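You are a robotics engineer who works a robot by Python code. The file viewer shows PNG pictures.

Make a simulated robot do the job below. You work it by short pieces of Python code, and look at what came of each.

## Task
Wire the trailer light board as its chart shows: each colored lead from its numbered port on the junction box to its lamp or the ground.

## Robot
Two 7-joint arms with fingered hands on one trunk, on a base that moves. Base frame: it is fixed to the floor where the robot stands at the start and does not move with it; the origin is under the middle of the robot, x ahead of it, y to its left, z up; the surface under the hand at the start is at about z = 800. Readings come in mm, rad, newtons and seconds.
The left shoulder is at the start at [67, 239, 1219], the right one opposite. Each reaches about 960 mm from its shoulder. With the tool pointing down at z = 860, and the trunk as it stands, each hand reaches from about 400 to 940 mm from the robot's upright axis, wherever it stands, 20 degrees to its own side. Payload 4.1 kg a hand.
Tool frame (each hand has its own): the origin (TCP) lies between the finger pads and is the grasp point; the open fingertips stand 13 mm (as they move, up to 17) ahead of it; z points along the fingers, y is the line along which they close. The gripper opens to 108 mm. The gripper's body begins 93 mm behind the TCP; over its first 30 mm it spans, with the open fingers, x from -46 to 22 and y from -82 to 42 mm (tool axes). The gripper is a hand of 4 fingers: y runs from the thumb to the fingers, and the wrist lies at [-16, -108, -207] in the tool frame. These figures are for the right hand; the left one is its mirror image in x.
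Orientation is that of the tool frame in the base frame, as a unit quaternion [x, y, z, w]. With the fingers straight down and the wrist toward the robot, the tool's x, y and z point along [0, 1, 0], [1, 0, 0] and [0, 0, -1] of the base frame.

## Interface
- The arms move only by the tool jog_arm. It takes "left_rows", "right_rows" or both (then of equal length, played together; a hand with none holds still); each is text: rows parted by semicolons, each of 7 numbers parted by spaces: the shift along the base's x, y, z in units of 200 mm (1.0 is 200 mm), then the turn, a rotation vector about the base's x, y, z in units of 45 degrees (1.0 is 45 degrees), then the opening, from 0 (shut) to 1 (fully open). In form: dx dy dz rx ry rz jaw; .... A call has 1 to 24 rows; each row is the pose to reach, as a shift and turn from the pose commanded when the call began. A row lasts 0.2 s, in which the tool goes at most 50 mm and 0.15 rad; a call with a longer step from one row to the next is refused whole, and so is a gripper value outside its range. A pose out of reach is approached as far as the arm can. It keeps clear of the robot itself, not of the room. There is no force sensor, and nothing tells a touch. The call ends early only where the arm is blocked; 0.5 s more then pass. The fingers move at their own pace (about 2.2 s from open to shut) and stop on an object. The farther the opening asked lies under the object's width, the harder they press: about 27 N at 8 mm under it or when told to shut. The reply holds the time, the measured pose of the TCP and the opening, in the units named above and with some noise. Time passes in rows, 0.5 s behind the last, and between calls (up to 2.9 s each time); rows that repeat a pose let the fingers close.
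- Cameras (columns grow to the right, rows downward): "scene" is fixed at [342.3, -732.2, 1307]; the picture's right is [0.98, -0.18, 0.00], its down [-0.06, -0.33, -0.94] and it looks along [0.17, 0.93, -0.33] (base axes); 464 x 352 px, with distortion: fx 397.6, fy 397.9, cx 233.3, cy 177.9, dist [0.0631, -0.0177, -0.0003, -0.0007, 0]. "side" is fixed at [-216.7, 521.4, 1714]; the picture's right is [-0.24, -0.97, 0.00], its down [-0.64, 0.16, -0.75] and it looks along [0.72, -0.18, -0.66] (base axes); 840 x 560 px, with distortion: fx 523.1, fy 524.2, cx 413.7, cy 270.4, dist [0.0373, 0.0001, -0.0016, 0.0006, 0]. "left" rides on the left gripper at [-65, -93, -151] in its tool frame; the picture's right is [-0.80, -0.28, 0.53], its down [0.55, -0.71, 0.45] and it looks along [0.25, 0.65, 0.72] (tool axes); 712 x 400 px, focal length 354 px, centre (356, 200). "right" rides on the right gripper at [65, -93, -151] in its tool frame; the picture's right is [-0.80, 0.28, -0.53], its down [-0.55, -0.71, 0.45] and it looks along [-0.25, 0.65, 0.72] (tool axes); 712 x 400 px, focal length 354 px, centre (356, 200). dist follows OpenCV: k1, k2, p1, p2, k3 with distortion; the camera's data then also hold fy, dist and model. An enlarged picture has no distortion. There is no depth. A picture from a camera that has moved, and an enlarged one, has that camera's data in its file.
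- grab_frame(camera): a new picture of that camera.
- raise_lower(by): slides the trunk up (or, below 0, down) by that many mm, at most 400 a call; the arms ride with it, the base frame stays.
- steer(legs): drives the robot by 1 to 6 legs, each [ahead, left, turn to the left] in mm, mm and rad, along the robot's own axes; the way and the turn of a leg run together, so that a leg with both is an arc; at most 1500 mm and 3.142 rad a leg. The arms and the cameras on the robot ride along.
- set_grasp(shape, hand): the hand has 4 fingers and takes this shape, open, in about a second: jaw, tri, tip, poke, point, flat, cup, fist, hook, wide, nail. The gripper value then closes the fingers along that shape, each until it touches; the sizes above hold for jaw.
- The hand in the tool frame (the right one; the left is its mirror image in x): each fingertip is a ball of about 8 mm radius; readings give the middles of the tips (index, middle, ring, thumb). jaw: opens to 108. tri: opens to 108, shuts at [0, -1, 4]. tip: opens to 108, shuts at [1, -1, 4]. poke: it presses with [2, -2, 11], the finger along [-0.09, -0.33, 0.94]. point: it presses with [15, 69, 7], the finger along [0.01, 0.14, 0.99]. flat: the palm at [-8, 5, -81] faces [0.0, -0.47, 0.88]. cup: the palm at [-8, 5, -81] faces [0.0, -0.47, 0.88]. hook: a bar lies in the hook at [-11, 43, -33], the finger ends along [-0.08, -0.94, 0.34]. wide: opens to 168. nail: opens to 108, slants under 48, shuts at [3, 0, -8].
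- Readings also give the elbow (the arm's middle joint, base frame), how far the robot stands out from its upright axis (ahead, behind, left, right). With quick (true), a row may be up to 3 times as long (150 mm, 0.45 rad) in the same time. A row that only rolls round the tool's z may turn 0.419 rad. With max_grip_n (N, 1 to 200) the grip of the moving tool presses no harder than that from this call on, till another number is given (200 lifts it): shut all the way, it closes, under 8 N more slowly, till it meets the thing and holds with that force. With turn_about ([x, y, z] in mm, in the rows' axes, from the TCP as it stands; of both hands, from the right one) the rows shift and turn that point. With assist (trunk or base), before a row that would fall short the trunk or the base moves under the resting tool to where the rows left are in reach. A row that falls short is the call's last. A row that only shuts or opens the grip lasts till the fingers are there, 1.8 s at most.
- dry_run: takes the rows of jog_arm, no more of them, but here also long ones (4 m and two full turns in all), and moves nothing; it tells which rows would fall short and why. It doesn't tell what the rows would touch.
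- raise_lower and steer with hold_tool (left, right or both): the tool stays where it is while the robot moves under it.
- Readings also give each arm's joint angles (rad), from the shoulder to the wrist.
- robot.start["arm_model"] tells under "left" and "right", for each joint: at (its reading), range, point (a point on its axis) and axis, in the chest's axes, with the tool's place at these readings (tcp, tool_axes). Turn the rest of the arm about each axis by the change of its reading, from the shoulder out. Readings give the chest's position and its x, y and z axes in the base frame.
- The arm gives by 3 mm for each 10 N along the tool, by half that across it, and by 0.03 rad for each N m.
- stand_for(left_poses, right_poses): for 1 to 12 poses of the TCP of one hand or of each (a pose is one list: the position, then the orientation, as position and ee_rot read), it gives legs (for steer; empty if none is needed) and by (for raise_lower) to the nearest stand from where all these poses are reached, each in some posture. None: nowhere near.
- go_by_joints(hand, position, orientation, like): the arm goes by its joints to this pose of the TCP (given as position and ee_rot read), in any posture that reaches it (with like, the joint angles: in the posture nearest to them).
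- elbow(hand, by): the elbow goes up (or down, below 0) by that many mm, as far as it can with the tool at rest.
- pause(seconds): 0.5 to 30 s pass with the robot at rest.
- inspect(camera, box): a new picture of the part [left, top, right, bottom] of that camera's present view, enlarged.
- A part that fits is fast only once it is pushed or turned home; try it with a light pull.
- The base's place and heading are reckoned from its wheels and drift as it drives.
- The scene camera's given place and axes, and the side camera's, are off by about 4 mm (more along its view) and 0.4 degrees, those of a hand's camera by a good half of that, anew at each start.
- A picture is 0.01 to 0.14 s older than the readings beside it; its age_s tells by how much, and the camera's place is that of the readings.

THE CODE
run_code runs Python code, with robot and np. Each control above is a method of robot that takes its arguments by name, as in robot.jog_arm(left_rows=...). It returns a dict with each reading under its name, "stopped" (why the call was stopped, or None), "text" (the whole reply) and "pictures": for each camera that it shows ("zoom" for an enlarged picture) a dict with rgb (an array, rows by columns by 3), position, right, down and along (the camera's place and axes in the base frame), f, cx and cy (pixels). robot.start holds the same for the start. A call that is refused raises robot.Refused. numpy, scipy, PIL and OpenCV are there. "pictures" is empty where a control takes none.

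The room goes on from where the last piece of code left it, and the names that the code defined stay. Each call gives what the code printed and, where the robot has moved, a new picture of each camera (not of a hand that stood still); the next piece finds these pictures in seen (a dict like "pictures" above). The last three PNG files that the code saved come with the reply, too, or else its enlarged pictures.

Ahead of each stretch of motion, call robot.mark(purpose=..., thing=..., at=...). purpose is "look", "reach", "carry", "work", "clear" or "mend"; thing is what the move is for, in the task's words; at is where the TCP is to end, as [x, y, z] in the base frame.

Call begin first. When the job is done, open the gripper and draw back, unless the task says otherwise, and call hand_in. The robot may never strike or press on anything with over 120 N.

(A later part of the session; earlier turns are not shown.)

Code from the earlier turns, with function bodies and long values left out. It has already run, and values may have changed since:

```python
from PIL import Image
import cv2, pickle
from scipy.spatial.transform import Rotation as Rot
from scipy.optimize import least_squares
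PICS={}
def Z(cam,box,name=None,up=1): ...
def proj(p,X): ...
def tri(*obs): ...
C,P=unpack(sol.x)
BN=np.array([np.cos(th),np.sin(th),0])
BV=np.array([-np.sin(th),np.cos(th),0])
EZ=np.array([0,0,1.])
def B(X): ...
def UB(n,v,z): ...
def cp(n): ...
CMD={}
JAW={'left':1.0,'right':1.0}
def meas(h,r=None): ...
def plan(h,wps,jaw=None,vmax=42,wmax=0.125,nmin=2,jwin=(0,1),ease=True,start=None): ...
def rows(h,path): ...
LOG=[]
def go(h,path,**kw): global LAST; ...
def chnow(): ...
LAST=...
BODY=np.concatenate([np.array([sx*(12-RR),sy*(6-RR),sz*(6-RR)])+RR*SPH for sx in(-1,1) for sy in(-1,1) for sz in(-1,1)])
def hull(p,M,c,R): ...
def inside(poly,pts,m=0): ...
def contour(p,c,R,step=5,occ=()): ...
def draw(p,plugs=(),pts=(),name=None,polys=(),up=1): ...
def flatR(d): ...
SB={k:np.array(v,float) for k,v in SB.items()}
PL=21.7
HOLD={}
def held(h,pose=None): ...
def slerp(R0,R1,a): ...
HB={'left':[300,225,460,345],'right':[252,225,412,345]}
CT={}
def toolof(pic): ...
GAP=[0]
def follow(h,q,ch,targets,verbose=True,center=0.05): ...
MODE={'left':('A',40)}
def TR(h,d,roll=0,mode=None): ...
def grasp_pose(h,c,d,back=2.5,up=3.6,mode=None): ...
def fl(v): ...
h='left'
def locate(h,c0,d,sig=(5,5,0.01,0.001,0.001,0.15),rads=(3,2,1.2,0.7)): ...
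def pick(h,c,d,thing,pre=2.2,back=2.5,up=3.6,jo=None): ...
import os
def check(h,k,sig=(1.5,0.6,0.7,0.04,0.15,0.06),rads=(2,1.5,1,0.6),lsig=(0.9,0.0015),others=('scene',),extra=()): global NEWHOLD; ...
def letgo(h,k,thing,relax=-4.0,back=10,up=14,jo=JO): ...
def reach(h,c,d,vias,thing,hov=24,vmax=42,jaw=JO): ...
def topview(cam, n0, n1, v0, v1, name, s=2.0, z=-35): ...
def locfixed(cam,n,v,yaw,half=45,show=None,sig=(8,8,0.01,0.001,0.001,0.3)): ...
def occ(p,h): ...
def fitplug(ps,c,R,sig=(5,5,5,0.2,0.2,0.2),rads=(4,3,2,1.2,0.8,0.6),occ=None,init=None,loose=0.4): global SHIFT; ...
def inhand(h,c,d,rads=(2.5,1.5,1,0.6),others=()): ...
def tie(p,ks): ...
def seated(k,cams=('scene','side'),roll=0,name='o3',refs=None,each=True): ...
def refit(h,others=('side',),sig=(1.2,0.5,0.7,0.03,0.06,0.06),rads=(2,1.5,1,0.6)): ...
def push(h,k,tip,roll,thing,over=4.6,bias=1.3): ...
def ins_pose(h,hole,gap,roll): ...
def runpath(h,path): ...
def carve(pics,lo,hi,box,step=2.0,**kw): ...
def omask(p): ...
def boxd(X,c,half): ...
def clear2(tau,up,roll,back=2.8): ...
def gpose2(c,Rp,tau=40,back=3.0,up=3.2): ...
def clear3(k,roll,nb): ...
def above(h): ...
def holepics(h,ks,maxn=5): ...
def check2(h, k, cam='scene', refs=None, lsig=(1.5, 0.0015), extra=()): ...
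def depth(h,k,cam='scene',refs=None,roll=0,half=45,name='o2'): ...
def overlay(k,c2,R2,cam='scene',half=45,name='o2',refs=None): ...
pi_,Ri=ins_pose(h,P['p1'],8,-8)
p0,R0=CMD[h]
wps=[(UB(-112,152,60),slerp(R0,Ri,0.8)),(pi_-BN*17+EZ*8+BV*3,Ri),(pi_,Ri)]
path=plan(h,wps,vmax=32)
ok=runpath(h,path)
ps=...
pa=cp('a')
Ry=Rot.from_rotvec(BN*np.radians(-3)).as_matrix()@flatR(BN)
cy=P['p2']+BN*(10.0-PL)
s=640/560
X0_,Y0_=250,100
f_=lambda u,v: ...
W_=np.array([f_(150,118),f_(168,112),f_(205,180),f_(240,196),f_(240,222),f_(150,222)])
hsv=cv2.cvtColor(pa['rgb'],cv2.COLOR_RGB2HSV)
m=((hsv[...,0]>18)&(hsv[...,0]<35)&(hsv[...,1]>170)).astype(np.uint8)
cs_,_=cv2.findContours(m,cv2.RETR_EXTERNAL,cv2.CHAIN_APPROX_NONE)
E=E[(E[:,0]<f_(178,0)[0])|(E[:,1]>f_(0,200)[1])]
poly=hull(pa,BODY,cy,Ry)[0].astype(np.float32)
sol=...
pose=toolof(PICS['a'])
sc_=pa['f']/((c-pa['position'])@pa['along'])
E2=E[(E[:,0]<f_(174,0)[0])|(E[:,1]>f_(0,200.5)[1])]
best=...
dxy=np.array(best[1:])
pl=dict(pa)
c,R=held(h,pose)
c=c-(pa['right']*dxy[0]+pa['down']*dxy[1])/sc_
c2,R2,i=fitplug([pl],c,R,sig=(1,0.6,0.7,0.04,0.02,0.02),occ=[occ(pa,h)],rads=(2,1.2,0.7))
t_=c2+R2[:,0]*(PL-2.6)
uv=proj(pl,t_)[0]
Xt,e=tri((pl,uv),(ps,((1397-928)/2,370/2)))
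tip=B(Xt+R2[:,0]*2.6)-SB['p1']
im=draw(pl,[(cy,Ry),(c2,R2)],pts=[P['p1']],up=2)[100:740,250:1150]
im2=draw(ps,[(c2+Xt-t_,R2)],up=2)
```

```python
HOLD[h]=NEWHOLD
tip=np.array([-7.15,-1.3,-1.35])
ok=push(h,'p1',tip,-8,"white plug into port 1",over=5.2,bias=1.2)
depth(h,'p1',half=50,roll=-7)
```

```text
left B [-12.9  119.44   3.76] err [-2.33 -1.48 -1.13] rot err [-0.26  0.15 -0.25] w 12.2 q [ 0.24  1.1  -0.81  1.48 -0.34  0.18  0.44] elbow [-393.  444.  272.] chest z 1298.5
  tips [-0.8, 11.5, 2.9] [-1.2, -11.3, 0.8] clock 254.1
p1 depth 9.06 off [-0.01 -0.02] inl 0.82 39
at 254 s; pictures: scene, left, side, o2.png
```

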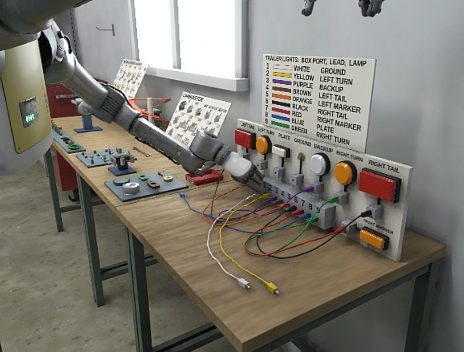

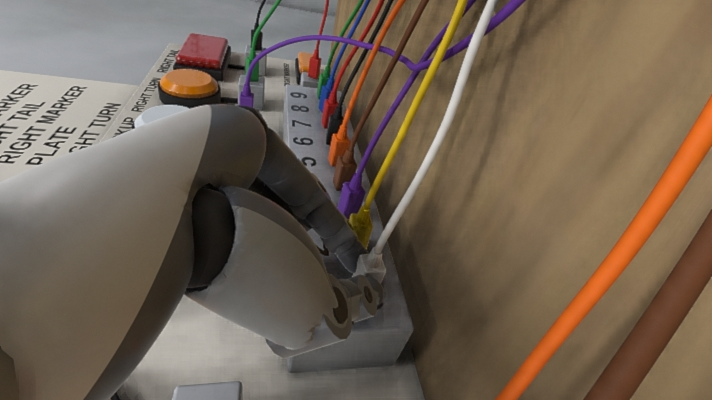

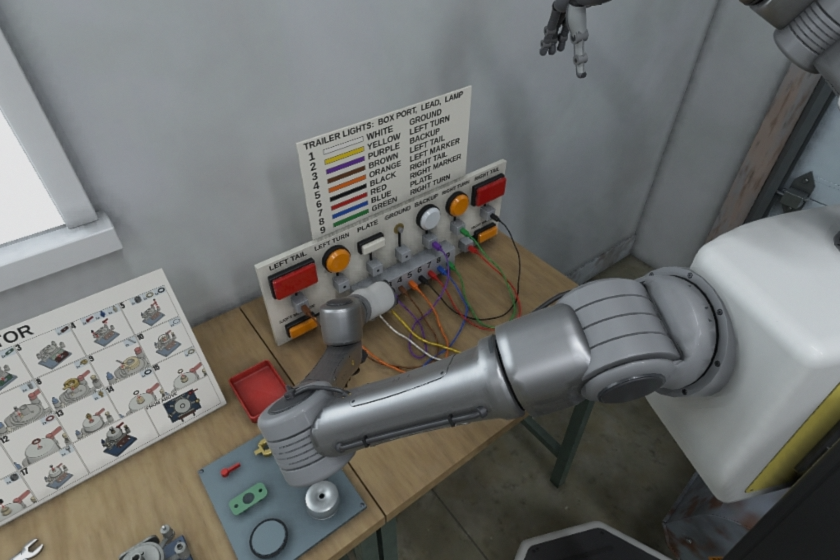

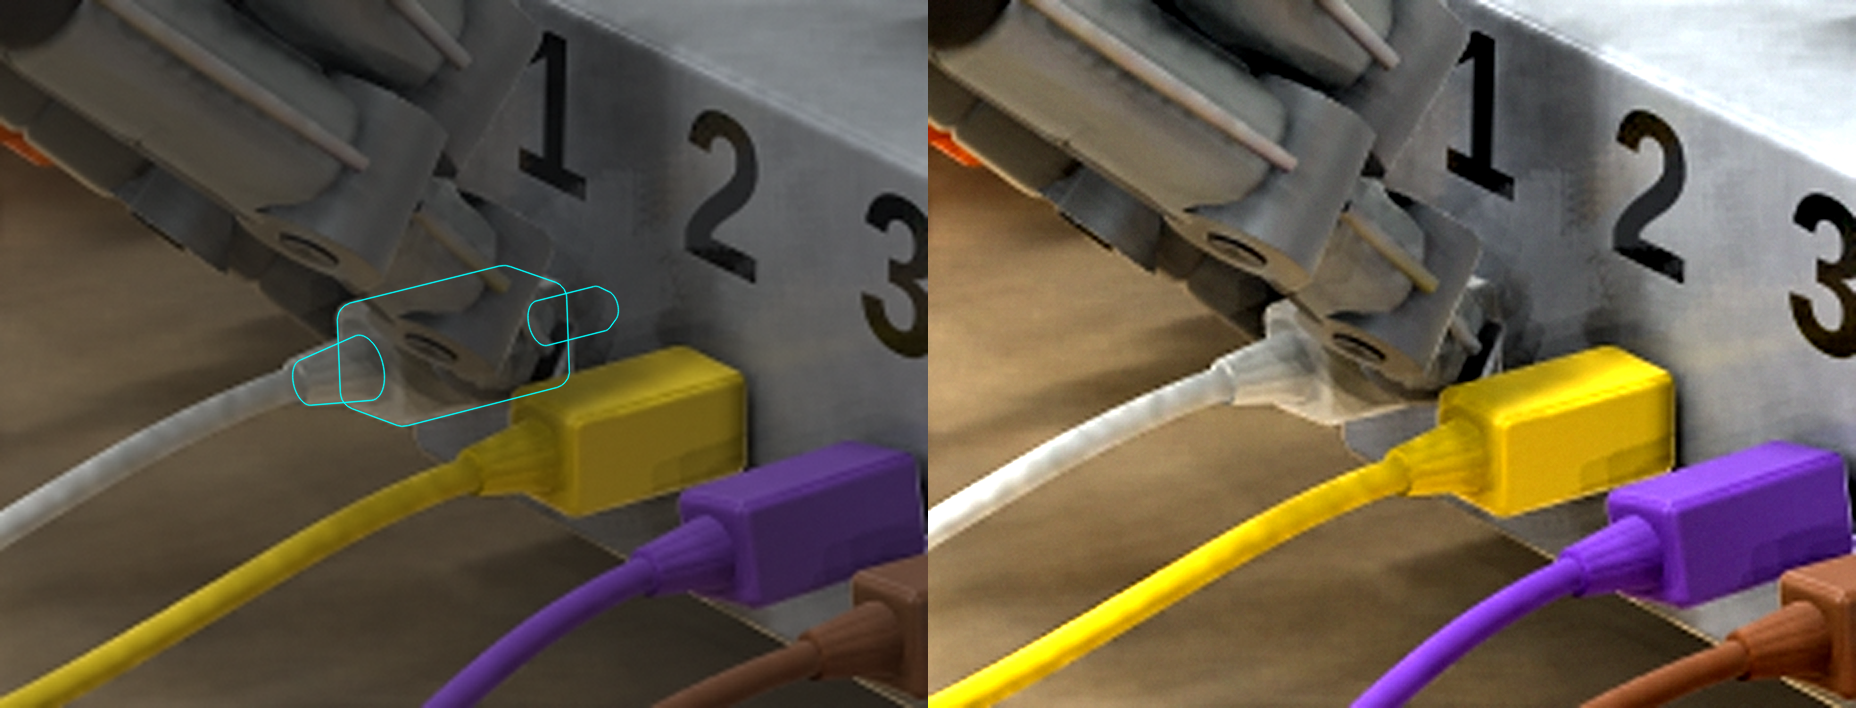

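```python
p0,R0=CMD[h]; p1=p0+BN*2.3-EZ*0.2
robot.mark(purpose="work",thing="white plug into port 1",at=fl(p1))
ok=go(h,[(p1,R0,0.0)])
depth(h,'p1',half=50,roll=-7)
```

```text
left B [-12.61 119.1    3.86] err [-4.34 -1.82 -0.83] rot err [-0.22  0.27 -0.11] w 12.2 q [ 0.25  1.1  -0.82  1.47 -0.34  0.18  0.44] elbow [-389.  446.  275.] chest z 1297.0
  tips [-0.8, 11.5, 2.9] [-1.2, -11.3, 0.8] clock 254.8
p1 depth 9.27 off [0.   0.01] inl 0.87 39
at 255 s; pictures: scene, side, o2.png
```

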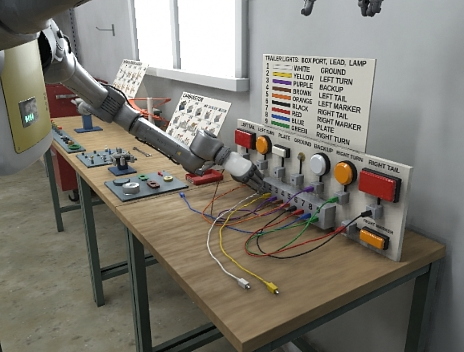

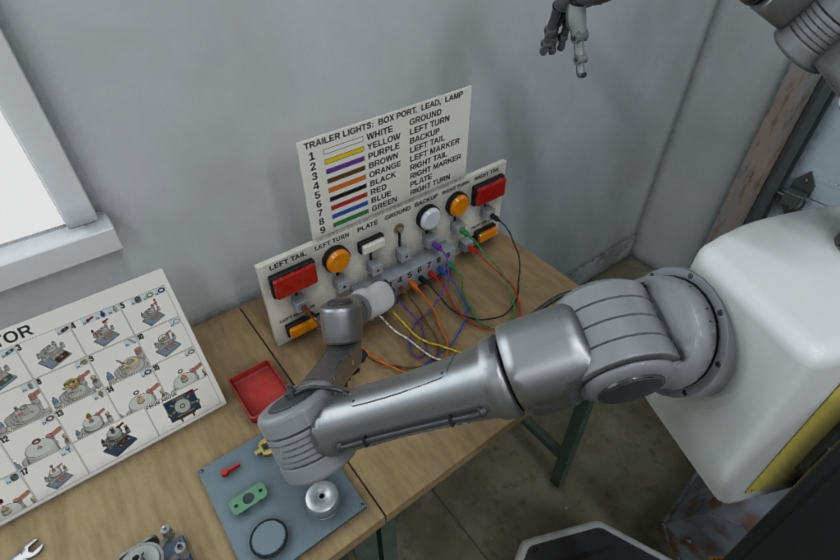

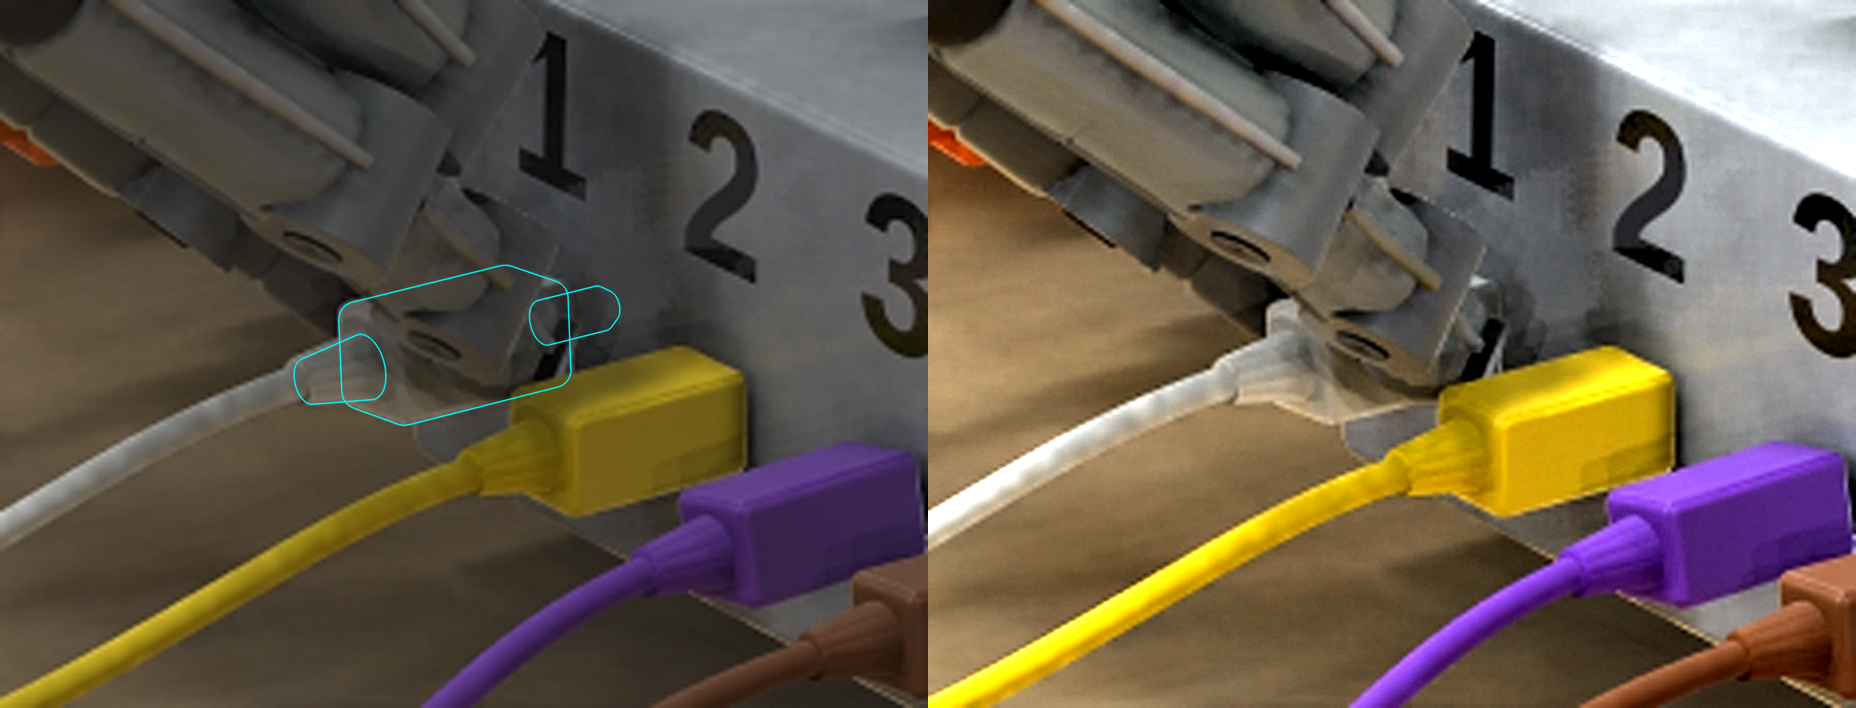

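```python
c2,R2,tip=check(h,'p1',sig=(2,0.6,0.7,0.04,0.03,0.03),others=(),lsig=(1.5,0.0015))
t=np.array(LAST[h+'_fingertips']); print('tips rel plug',(NEWHOLD[1].T@(t[[0,3]]-NEWHOLD[0]).T).T.round(1))
p=Z(h,[310,235,430,335]); im=cv2.resize(p['rgb'],None,fx=2,fy=2,interpolation=cv2.INTER_CUBIC); Image.fromarray(np.clip((im.astype(float)-15)*2.2,0,255).astype(np.uint8)).save('a1.png')
```

```text
no holes
hand tip [ 7.88 -0.67 -2.65] axis [ 1.   -0.01 -0.04] slip [-1.3  -0.04  0.25] [0.2 0.4 0. ] inl 0.84 73
 tool-cmd [-7.59  0.85 -1.42]
tips rel plug [[-1.6 -9.9  3.1]
 [-1.7 13.   3.4]]
at 255 s; pictures: o1.png, a1.png
```

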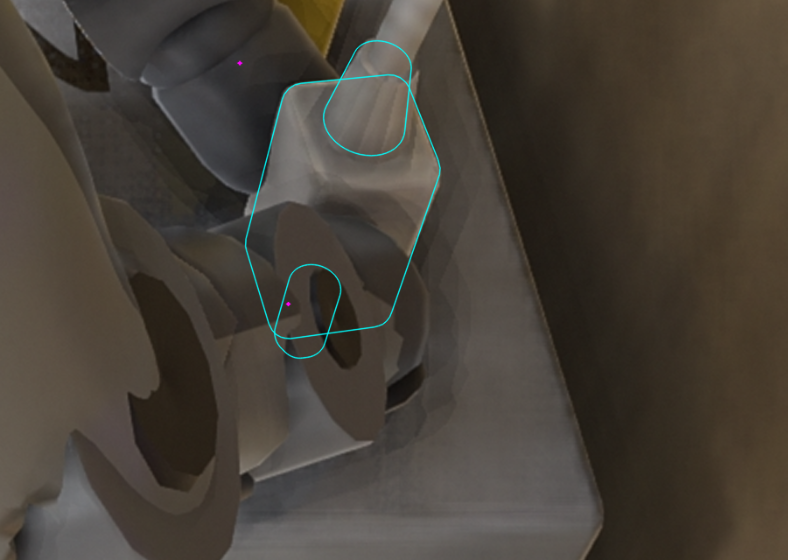

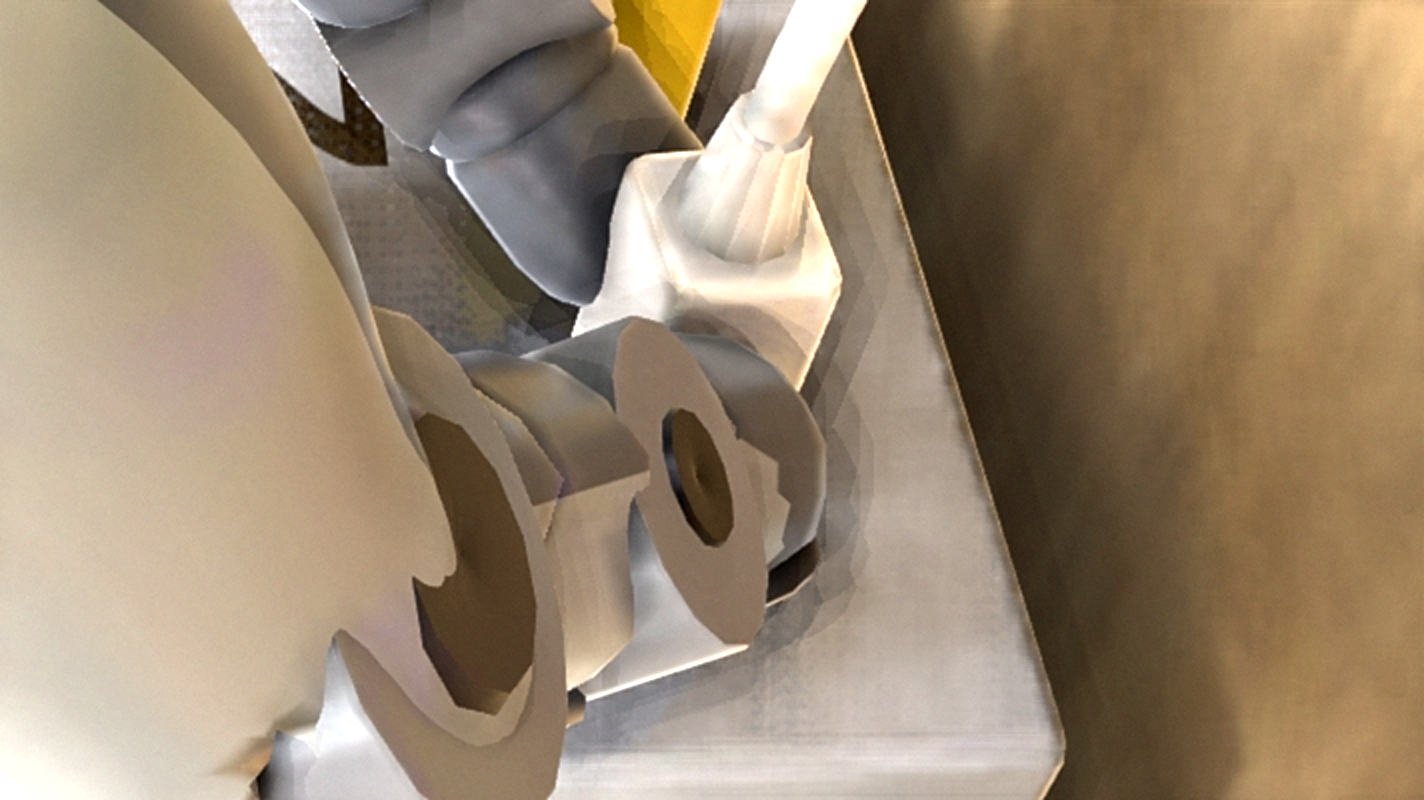

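```python
ok=letgo(h,'p1',"white plug in port 1",relax=-5.6,back=6,up=22,jo=0.175)
depth(h,'p1',half=50,roll=-7)
topview('scene',-420,20,-360,380,'t1',s=1.7)
```

```text
left B [-34.94 125.34  19.36] err [ 0.03  1.12 -0.99] rot err [-0.1   0.19 -0.06] w 16.0 q [ 0.18  1.14 -0.78  1.58 -0.35  0.13  0.45] elbow [-403.  460.  287.] chest z 1297.5
  tips [-2.5, 8.2, 2.3] [-2.3, -7.3, 1.7] clock 256.5
p1 depth 9.26 off [0.01 0.04] inl 0.75 104
at 256 s; pictures: scene, left, side, o2.png, t1.png
```

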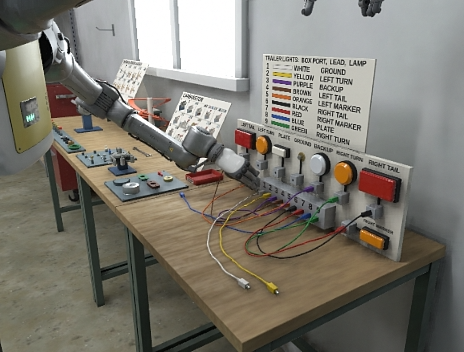

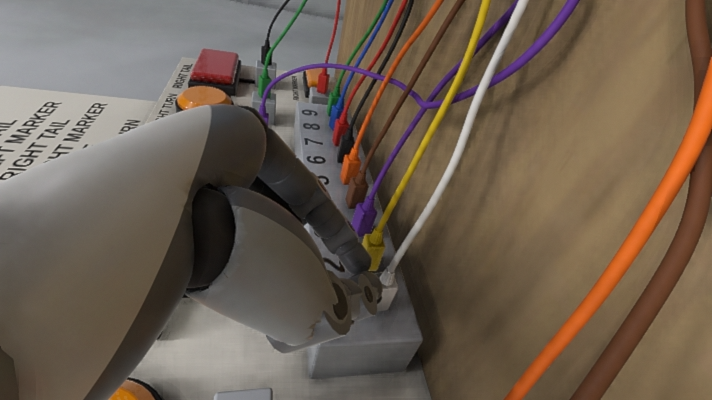

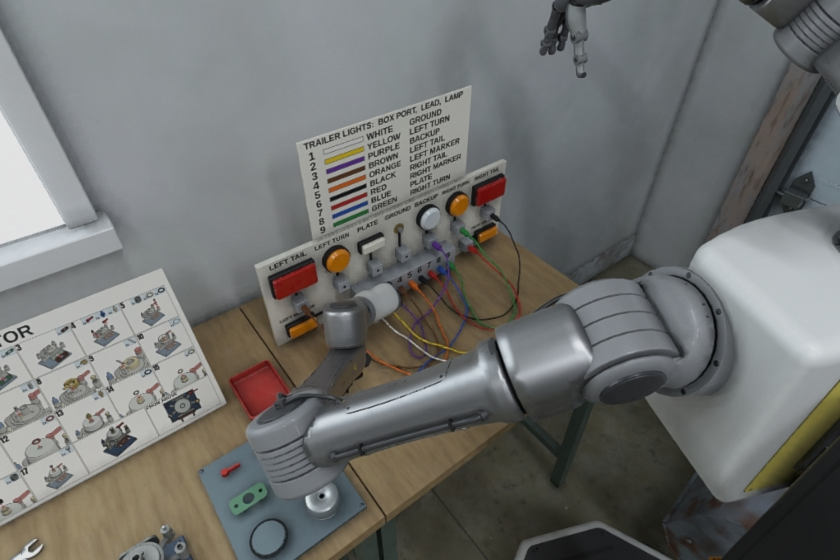

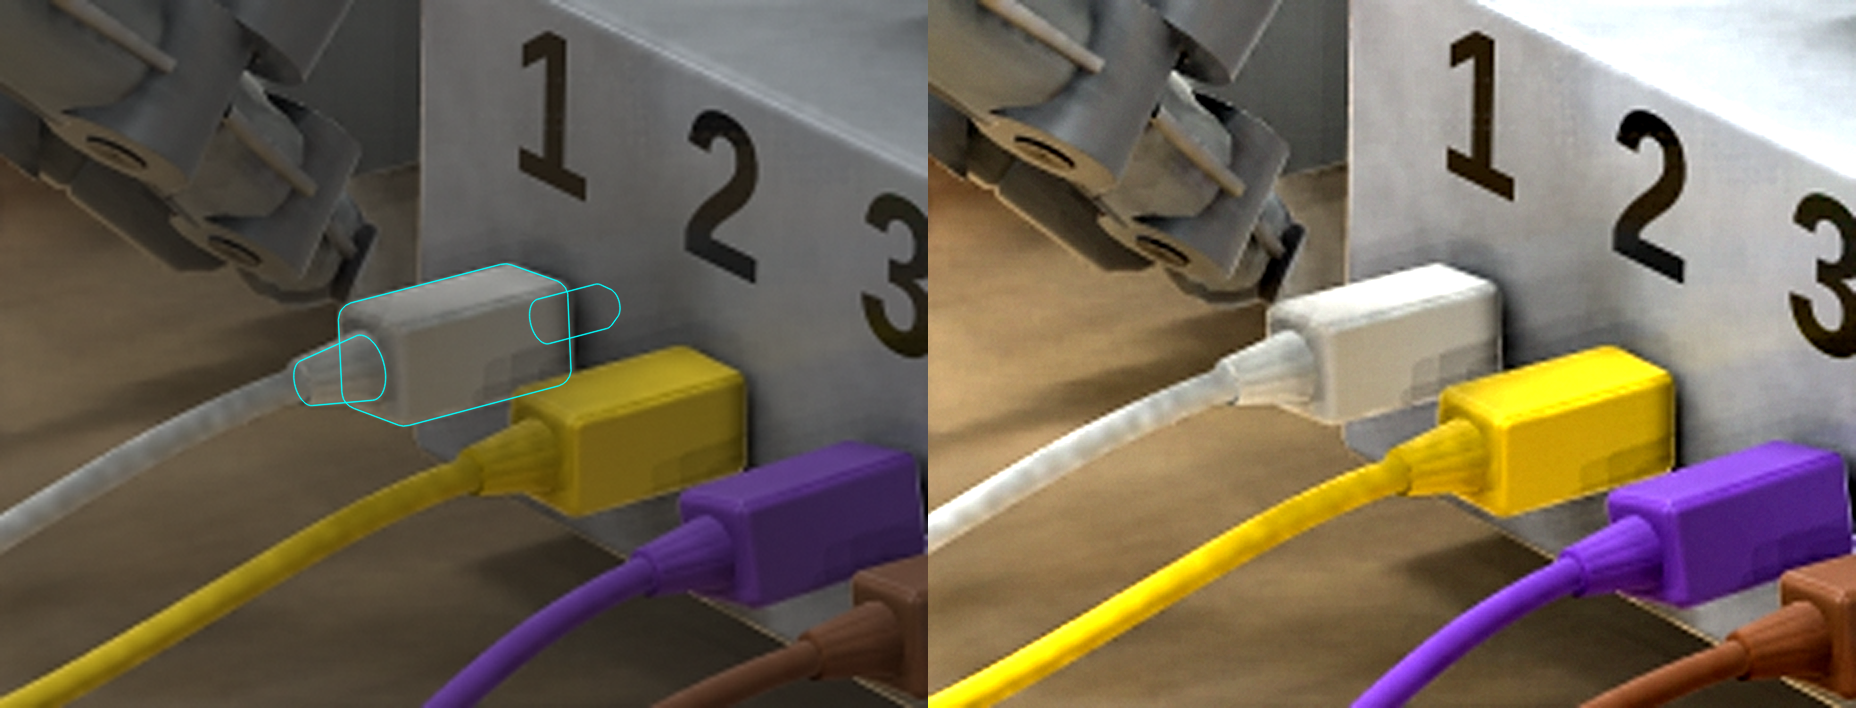

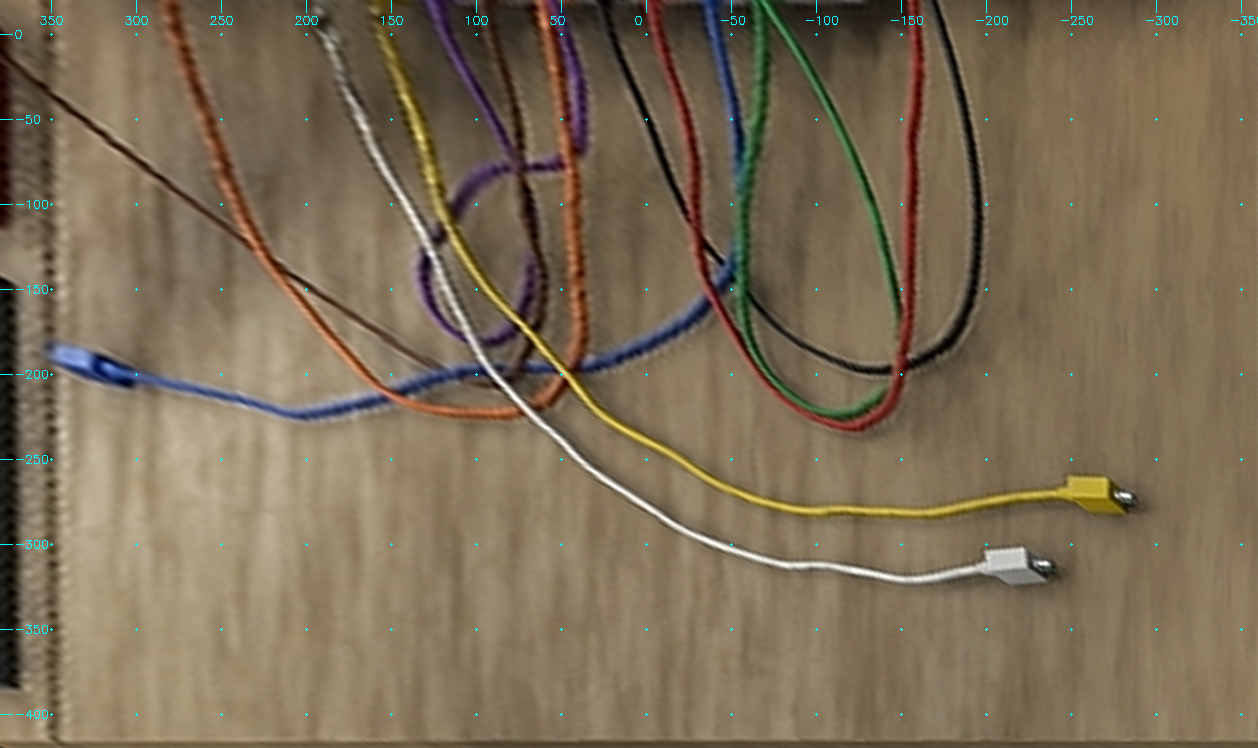

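```python
print(LOG[-1][:700])
Z(h,[280,200,460,345],'a1',2)
cw,dw=locfixed('scene',-314,-219,-90,show='o1')
cy_,dy_=locfixed('scene',-273,-268,-90,show='o3')
```

```text
clock: 256.5
left_position: [614.6, 408.6, 858.3]
left_ee_rot: [0.909, 0.176, 0.378, 0.004]
left_width: 16.0
left_shape: tip
left_fingertips: [[-2.5, 8.2, 2.3], [9.2, -4.2, -55.9], [27.1, -7.2, -64.0], [-2.3, -7.3, 1.7]]
left_joint angles: [0.182, 1.145, -0.78, 1.585, -0.353, 0.129, 0.45]
left_elbow: [145.6, 574.0, 1125.7]
right_position: [675.1, 15.2, 1352.9]
right_ee_rot: [0.707, 0.707, -0.001, -0.001]
right_width: 107.5
right_shape: jaw
right_fingertips: [[9.3, 60.9, 3.3], [-10.3, 61.7, 4.4], [-27.8, 62.2, -0.3], [-7.8, -61.4, 1.3]]
right_joint angles: [1.784, 0.618, -0.942, 1.283, -1.965, 1.691, -2.18]
right_elbow: [451.4, -293.6, 1444.8]
left joints allow a turn about the tool's z of: [
plug [-314.95 -220.98  -33.  ] yaw -85.0 inl 0.84
plug [-273.29 -268.35  -33.  ] yaw -92.0 inl 0.87
at 256 s; pictures: a1.png, o1.png, o3.png
```

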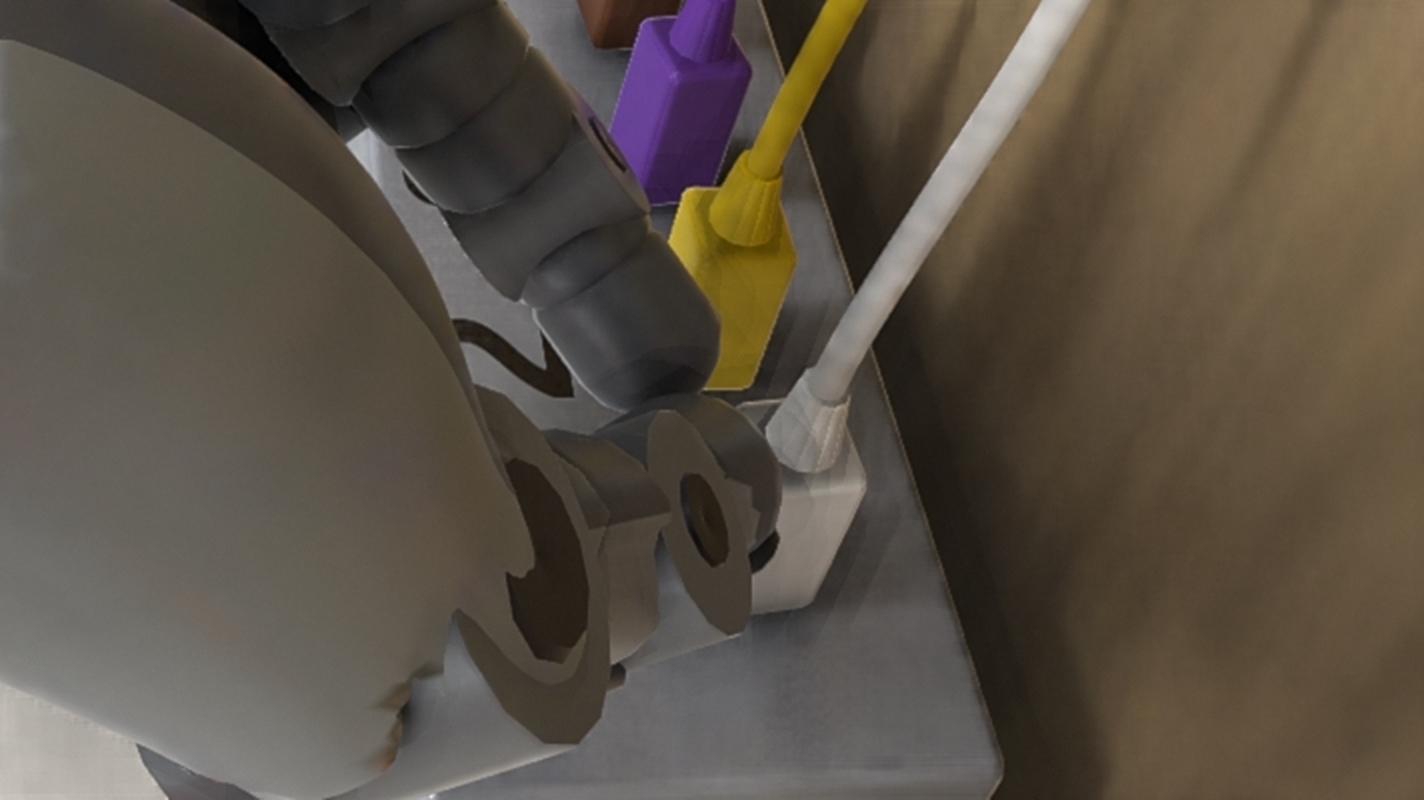

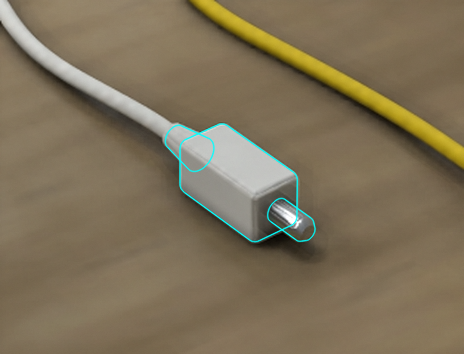

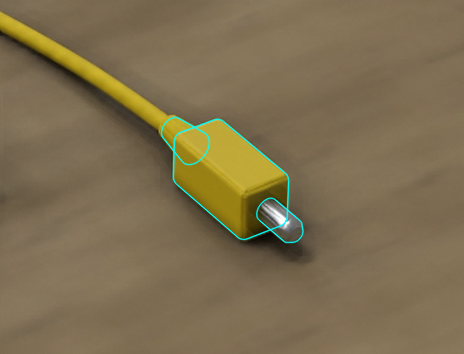

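```python
pa=cp(Z(h,[315,190,435,320])); pose=toolof(pa) if False else meas(h)
res_=[]
H_,W_2=pa['rgb'].shape[:2]
hsv=cv2.cvtColor(pa['rgb'],cv2.COLOR_RGB2HSV)
ims=[]; fits=[]
for k,rl in (('p3',-11),('p2',-3),('p1',-7)):
    R=Rot.from_rotvec(BN*np.radians(rl)).as_matrix()@flatR(BN); c=P[k]-BN*12+np.array([0,0,2.0])+BV*(-1.5)
    fits.append((c,R))
Image.fromarray(draw(pa,fits,up=2)).save('o2.png')
```

```text
at 256 s; pictures: o2.png
```

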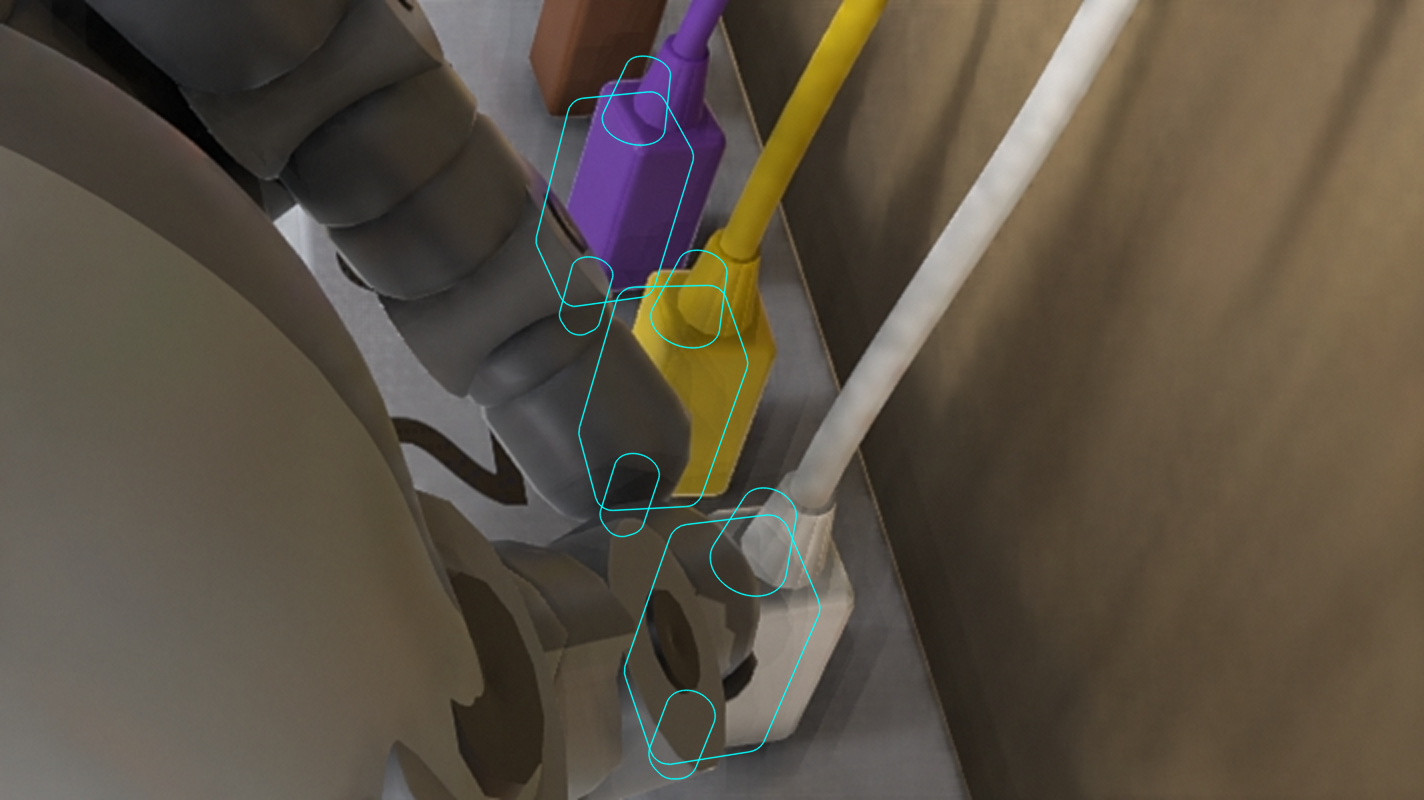

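```python
MODE[h]=('A',40); c,d=cw,dw
pg,Rg=grasp_pose(h,c,d); p0,R0=CMD[h]
q=np.array(LAST['left_joint angles']); ch=chnow()
vias=[(-68,115,62,0.04),(-175,-25,95,0.5),(-290,-185,45,0.93)]
T=[('v%d'%i,UB(*v[:3]),slerp(R0,Rg,v[3]) if np.isscalar(v[3]) else v[3]) for i,v in enumerate(vias)]+[('g',pg,Rg)]
Ri=TR(h,BN,0)
cv=[(-305,-195,35,0.1),(-245,-110,110,0.5),(-130,-20,115,0.92),(-45,0,82,1),(-5,0,79,1)]
T+=[('c%d'%i,UB(*v[:3]),slerp(Rg,Ri,v[3])) for i,v in enumerate(cv)]
follow(h,q,ch,T)
r=robot.dry_run(left_rows=rows(h,[(t[1],t[2],0.22) for t in T])); print(r['text'])
for t in T[:3]: print(B(t[1]+t[2]@CT[h][0]).round(0))
```

```text
v0 err 0 mg 0.73 [ 0.15  1.24 -0.77  1.78 -0.33  0.    0.56] elbow [-408.  482.  321.]
v1 err 0 mg 0.3 [ 0.16  0.97 -0.8   2.21 -0.12 -0.77  1.07] elbow [-415.  427.  231.]
v2 err 0 mg 0.3 [ 0.02  0.25 -0.84  2.08 -0.4  -1.16  1.53] elbow [-547.  237.   83.]
g err 0 mg 0.46 [-0.05  0.16 -0.87  1.84 -0.55 -0.98  1.76] elbow [-587.  215.   77.]
c0 err 0 mg 0.5 [-0.04  0.14 -0.86  2.01 -0.59 -1.23  1.77] elbow [-587.  204.   76.]
c1 err 0 mg 0.33 [-0.01 -0.07 -0.69  2.06 -0.89 -1.62  1.87] elbow [-599.  129.   78.]
c2 err 0 mg 0.22 [ 0.25 -0.17 -0.28  1.74 -1.03 -1.78  2.12] elbow [-522.   61.  101.]
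c3 err 0 mg 0.23 [ 0.42 -0.13 -0.1   1.44 -0.97 -1.69  2.27] elbow [-462.   51.  122.]
c4 err 0 mg 0.28 [ 0.5  -0.1  -0.04  1.3  -0.94 -1.64  2.3 ] elbow [-432.   45.  137.]
every row is in reach
left fingertips at the last pose, as now bent (base frame): [[690.0, 313.0, 918.0], [653.0, 283.0, 955.0], [636.0, 274.0, 950.0], [695.0, 299.0, 919.0]]
[-214.  222.  116.]
[-325.   28.  196.]
[-397. -146.  196.]
at 256 s; pictures: scene, side
```

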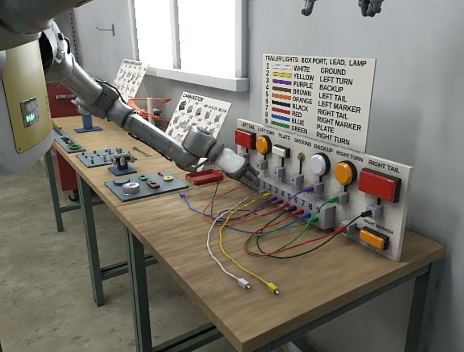

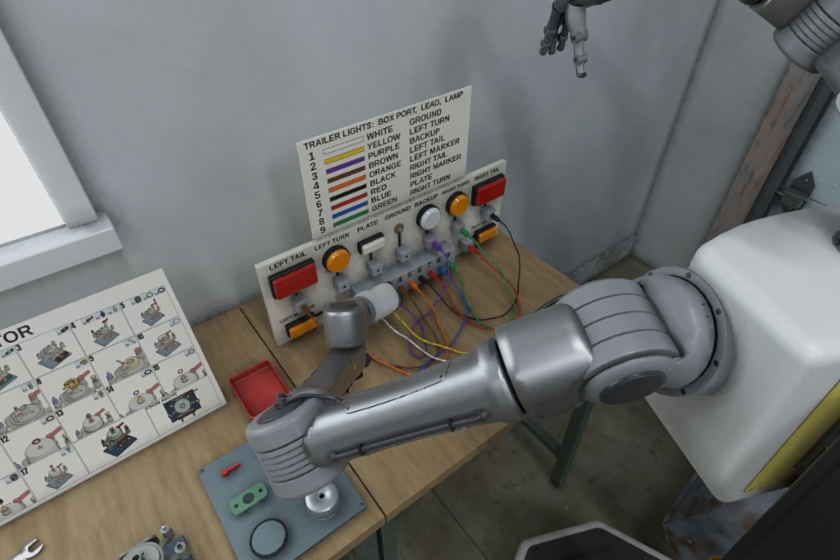

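```python
JAW[h]=0.24
ok=reach(h,c,d,vias,"white lead's right plug",jaw=0.24)
if ok:
    c,d=locate(h,c,d)
    seated('p1',cams=('scene','side'),roll=-7)
```

```text
left B [-317.   -211.01   -3.04] err [-0.28  1.27  1.17] rot err [ 0.2   0.21 -0.35] w 25.0 q [-0.02  0.21 -0.91  1.93 -0.52 -1.07  1.76] elbow [-572.  226.   79.] chest z 1299.2
  tips [0.3, 19.4, 3.3] [0.8, -20.4, 2.8] clock 261.1
plug [-315.11 -221.34  -33.  ] yaw -85.7 moved [ 0.35 -0.19] inl 0.98 93 cmd-tool [ 1.14 -0.14 -0.17]
p1 ['scene'] depth 9.27 off [0.05 0.15] rot [-7.  -0.5 -0.6] inl 0.78 112
p1 ['side'] depth 10.03 off [ 0.43 -0.14] rot [-4.7 -1.2 -0.8] inl 0.93 111
p1 ['scene', 'side'] depth 9.67 off [ 0.45 -0.02] rot [-5.5 -0.6 -1. ] inl 0.84 224
at 261 s; pictures: scene, left, side, a.png, o1.png, o3.png
```

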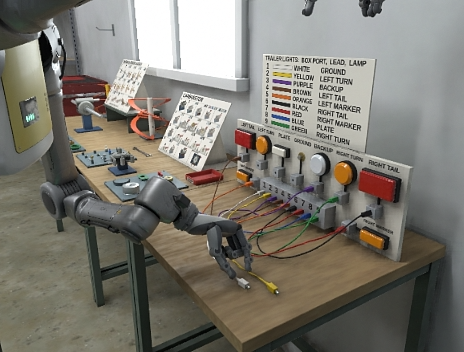

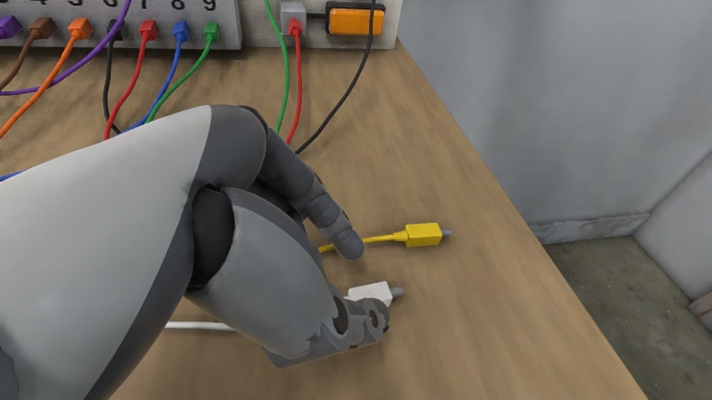

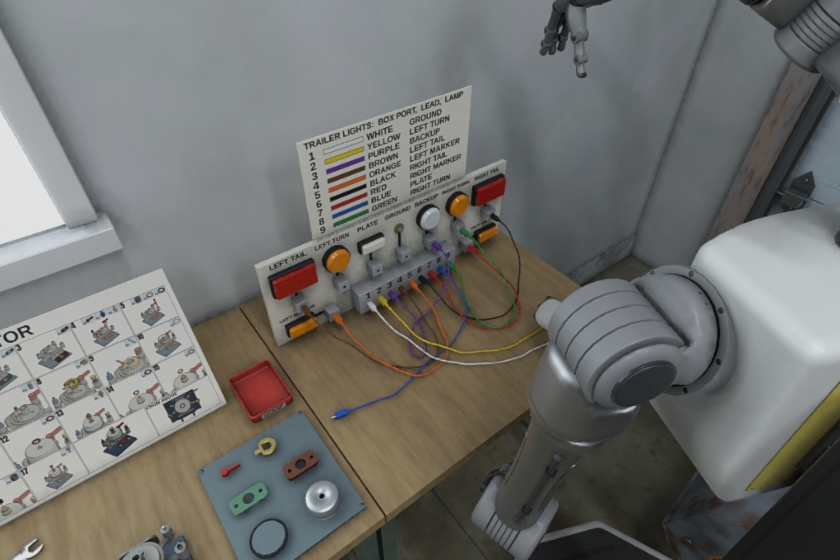

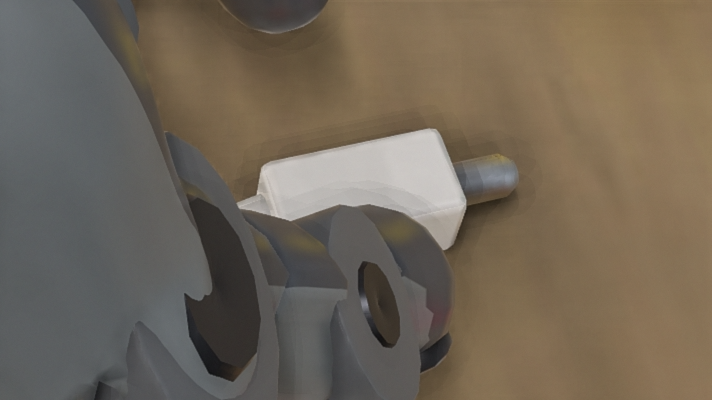

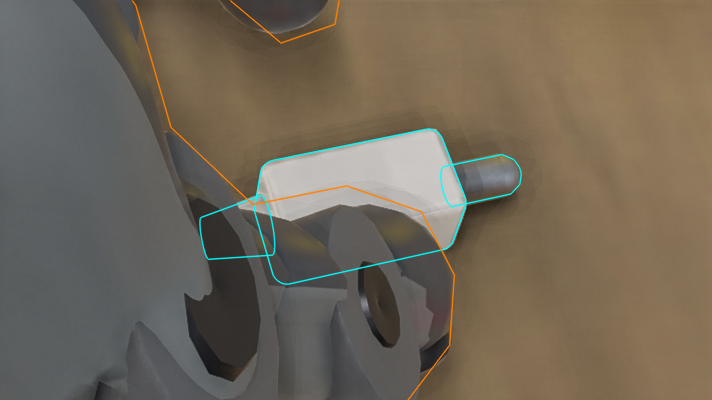

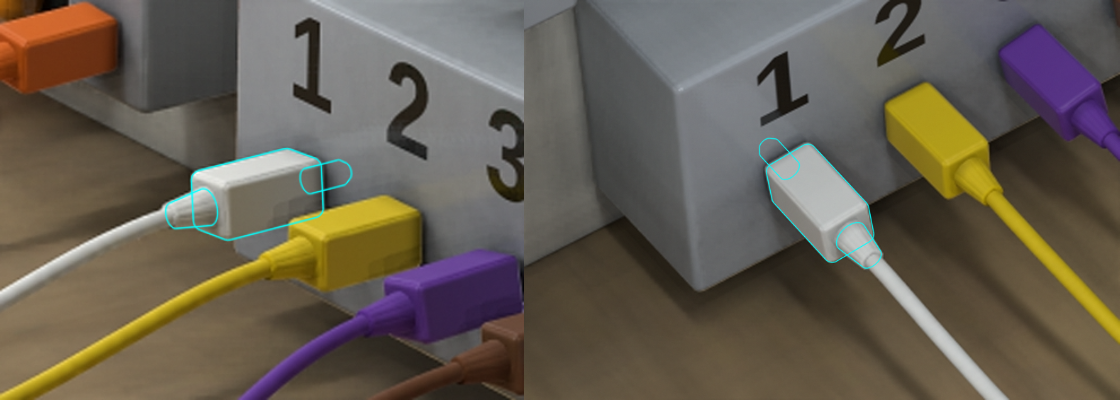

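```python
pg,Rg=pick(h,c,d,"white lead's right plug",pre=2.7,back=3.0,up=2.7,jo=0.205)
inhand(h,c,d,others=('scene',)); above(h)
```

```text
left B [-315.96 -215.79  -27.14] err [-0.61  0.47  1.97] rot err [ 0.08  0.19 -0.07] w 17.2 q [-0.02  0.21 -0.91  1.85 -0.53 -1.    1.8 ] elbow [-570.  228.   80.] chest z 1298.7
  tips [-1.5, 11.0, 2.7] [-1.4, -10.8, 0.5] clock 262.5
 hold: centre [ 4.4   1.01 -4.58] tip [26.09  0.6  -5.14] rpy [-0.69  1.49 -1.07]
 fit [-0.65  0.01  0.12] shift [ 0.46 -0.69 -0.52] inl 0.77 147
 tips in plug frame (along, across, above) [-2.4 -1.   4.2] gap 21.8
at 262 s; pictures: scene, left, side, o2.png
```

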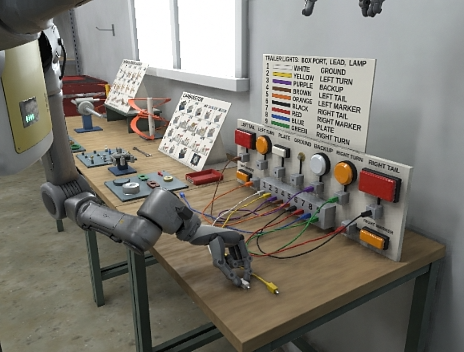

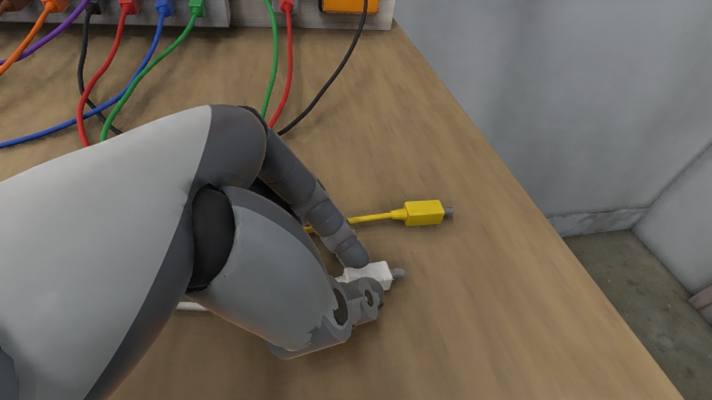

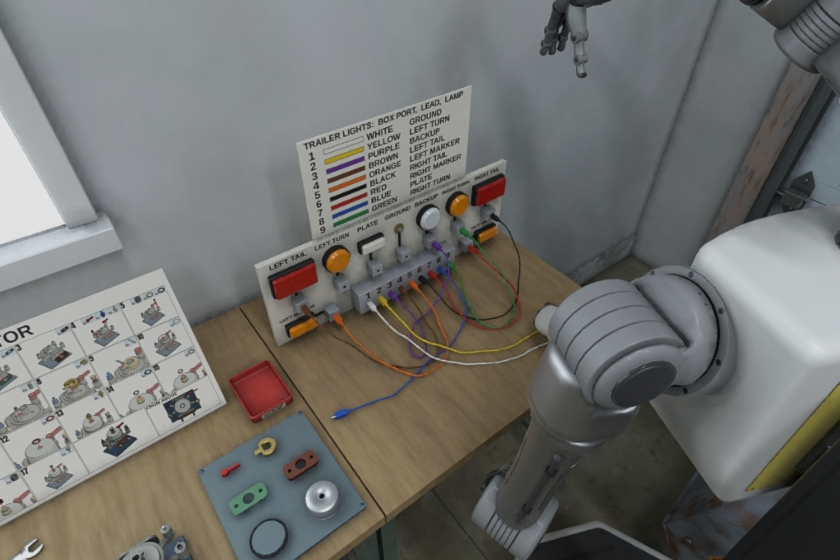

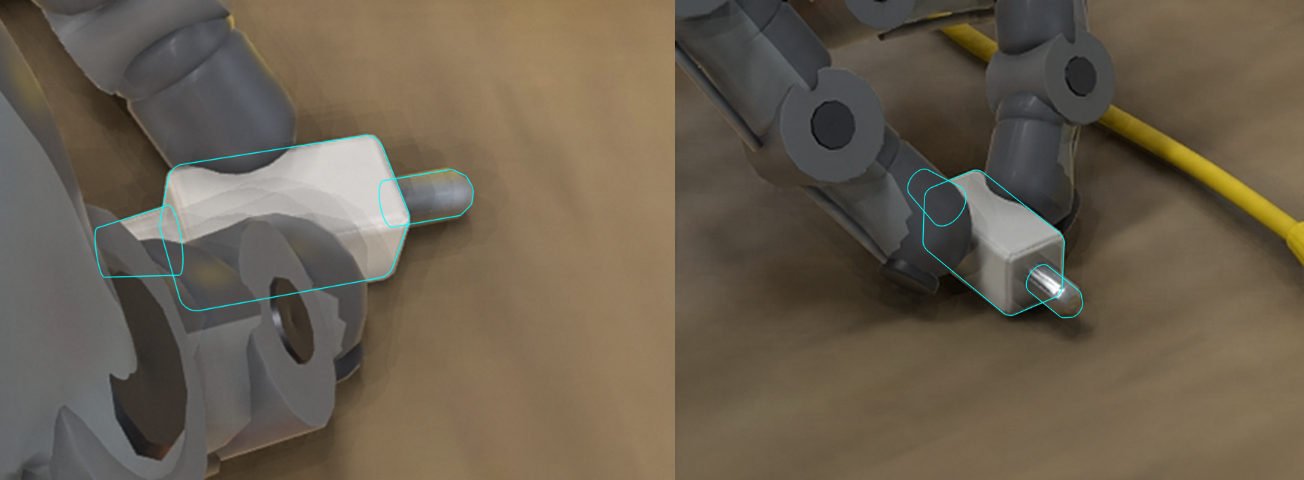

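```python
pi_,Ri=ins_pose(h,P['GND'],7,0); p0,R0=CMD[h]
wps=[(p0+EZ*20+BV*2,R0),(UB(-305,-192,42),slerp(R0,Ri,0.1)),(UB(-250,-110,112),slerp(R0,Ri,0.5))]
path=plan(h,wps,vmax=34); print(len(path))
robot.mark(purpose="carry",thing="white lead to the ground",at=fl(pi_))
ok=runpath(h,path)
refit(h,others=('scene',)); above(h)
```

```text
10
left B [-251.58 -110.41  112.46] err [-1.58 -0.41  0.46] rot err [ 0.19  0.4  -0.1 ] w 15.4 q [ 0.12  0.12 -0.86  2.1  -0.77 -1.82  2.07] elbow [-533.  171.   83.] chest z 1297.9
  tips [-1.4, 10.9, 2.9] [-1.5, -13.1, 2.1] clock 265.0
 hold: centre [ 4.75  0.69 -5.04] tip [26.44  0.19 -5.11] rpy [-0.65  0.19 -1.3 ]
 fit [ 0.36 -0.31 -0.45] shift [-0.07 -0.38 -0.82] inl 0.9 149
 tips in plug frame (along, across, above) [-2.  -1.9  4. ] gap 24.0
at 265 s; pictures: scene, left, side, o2.png
```

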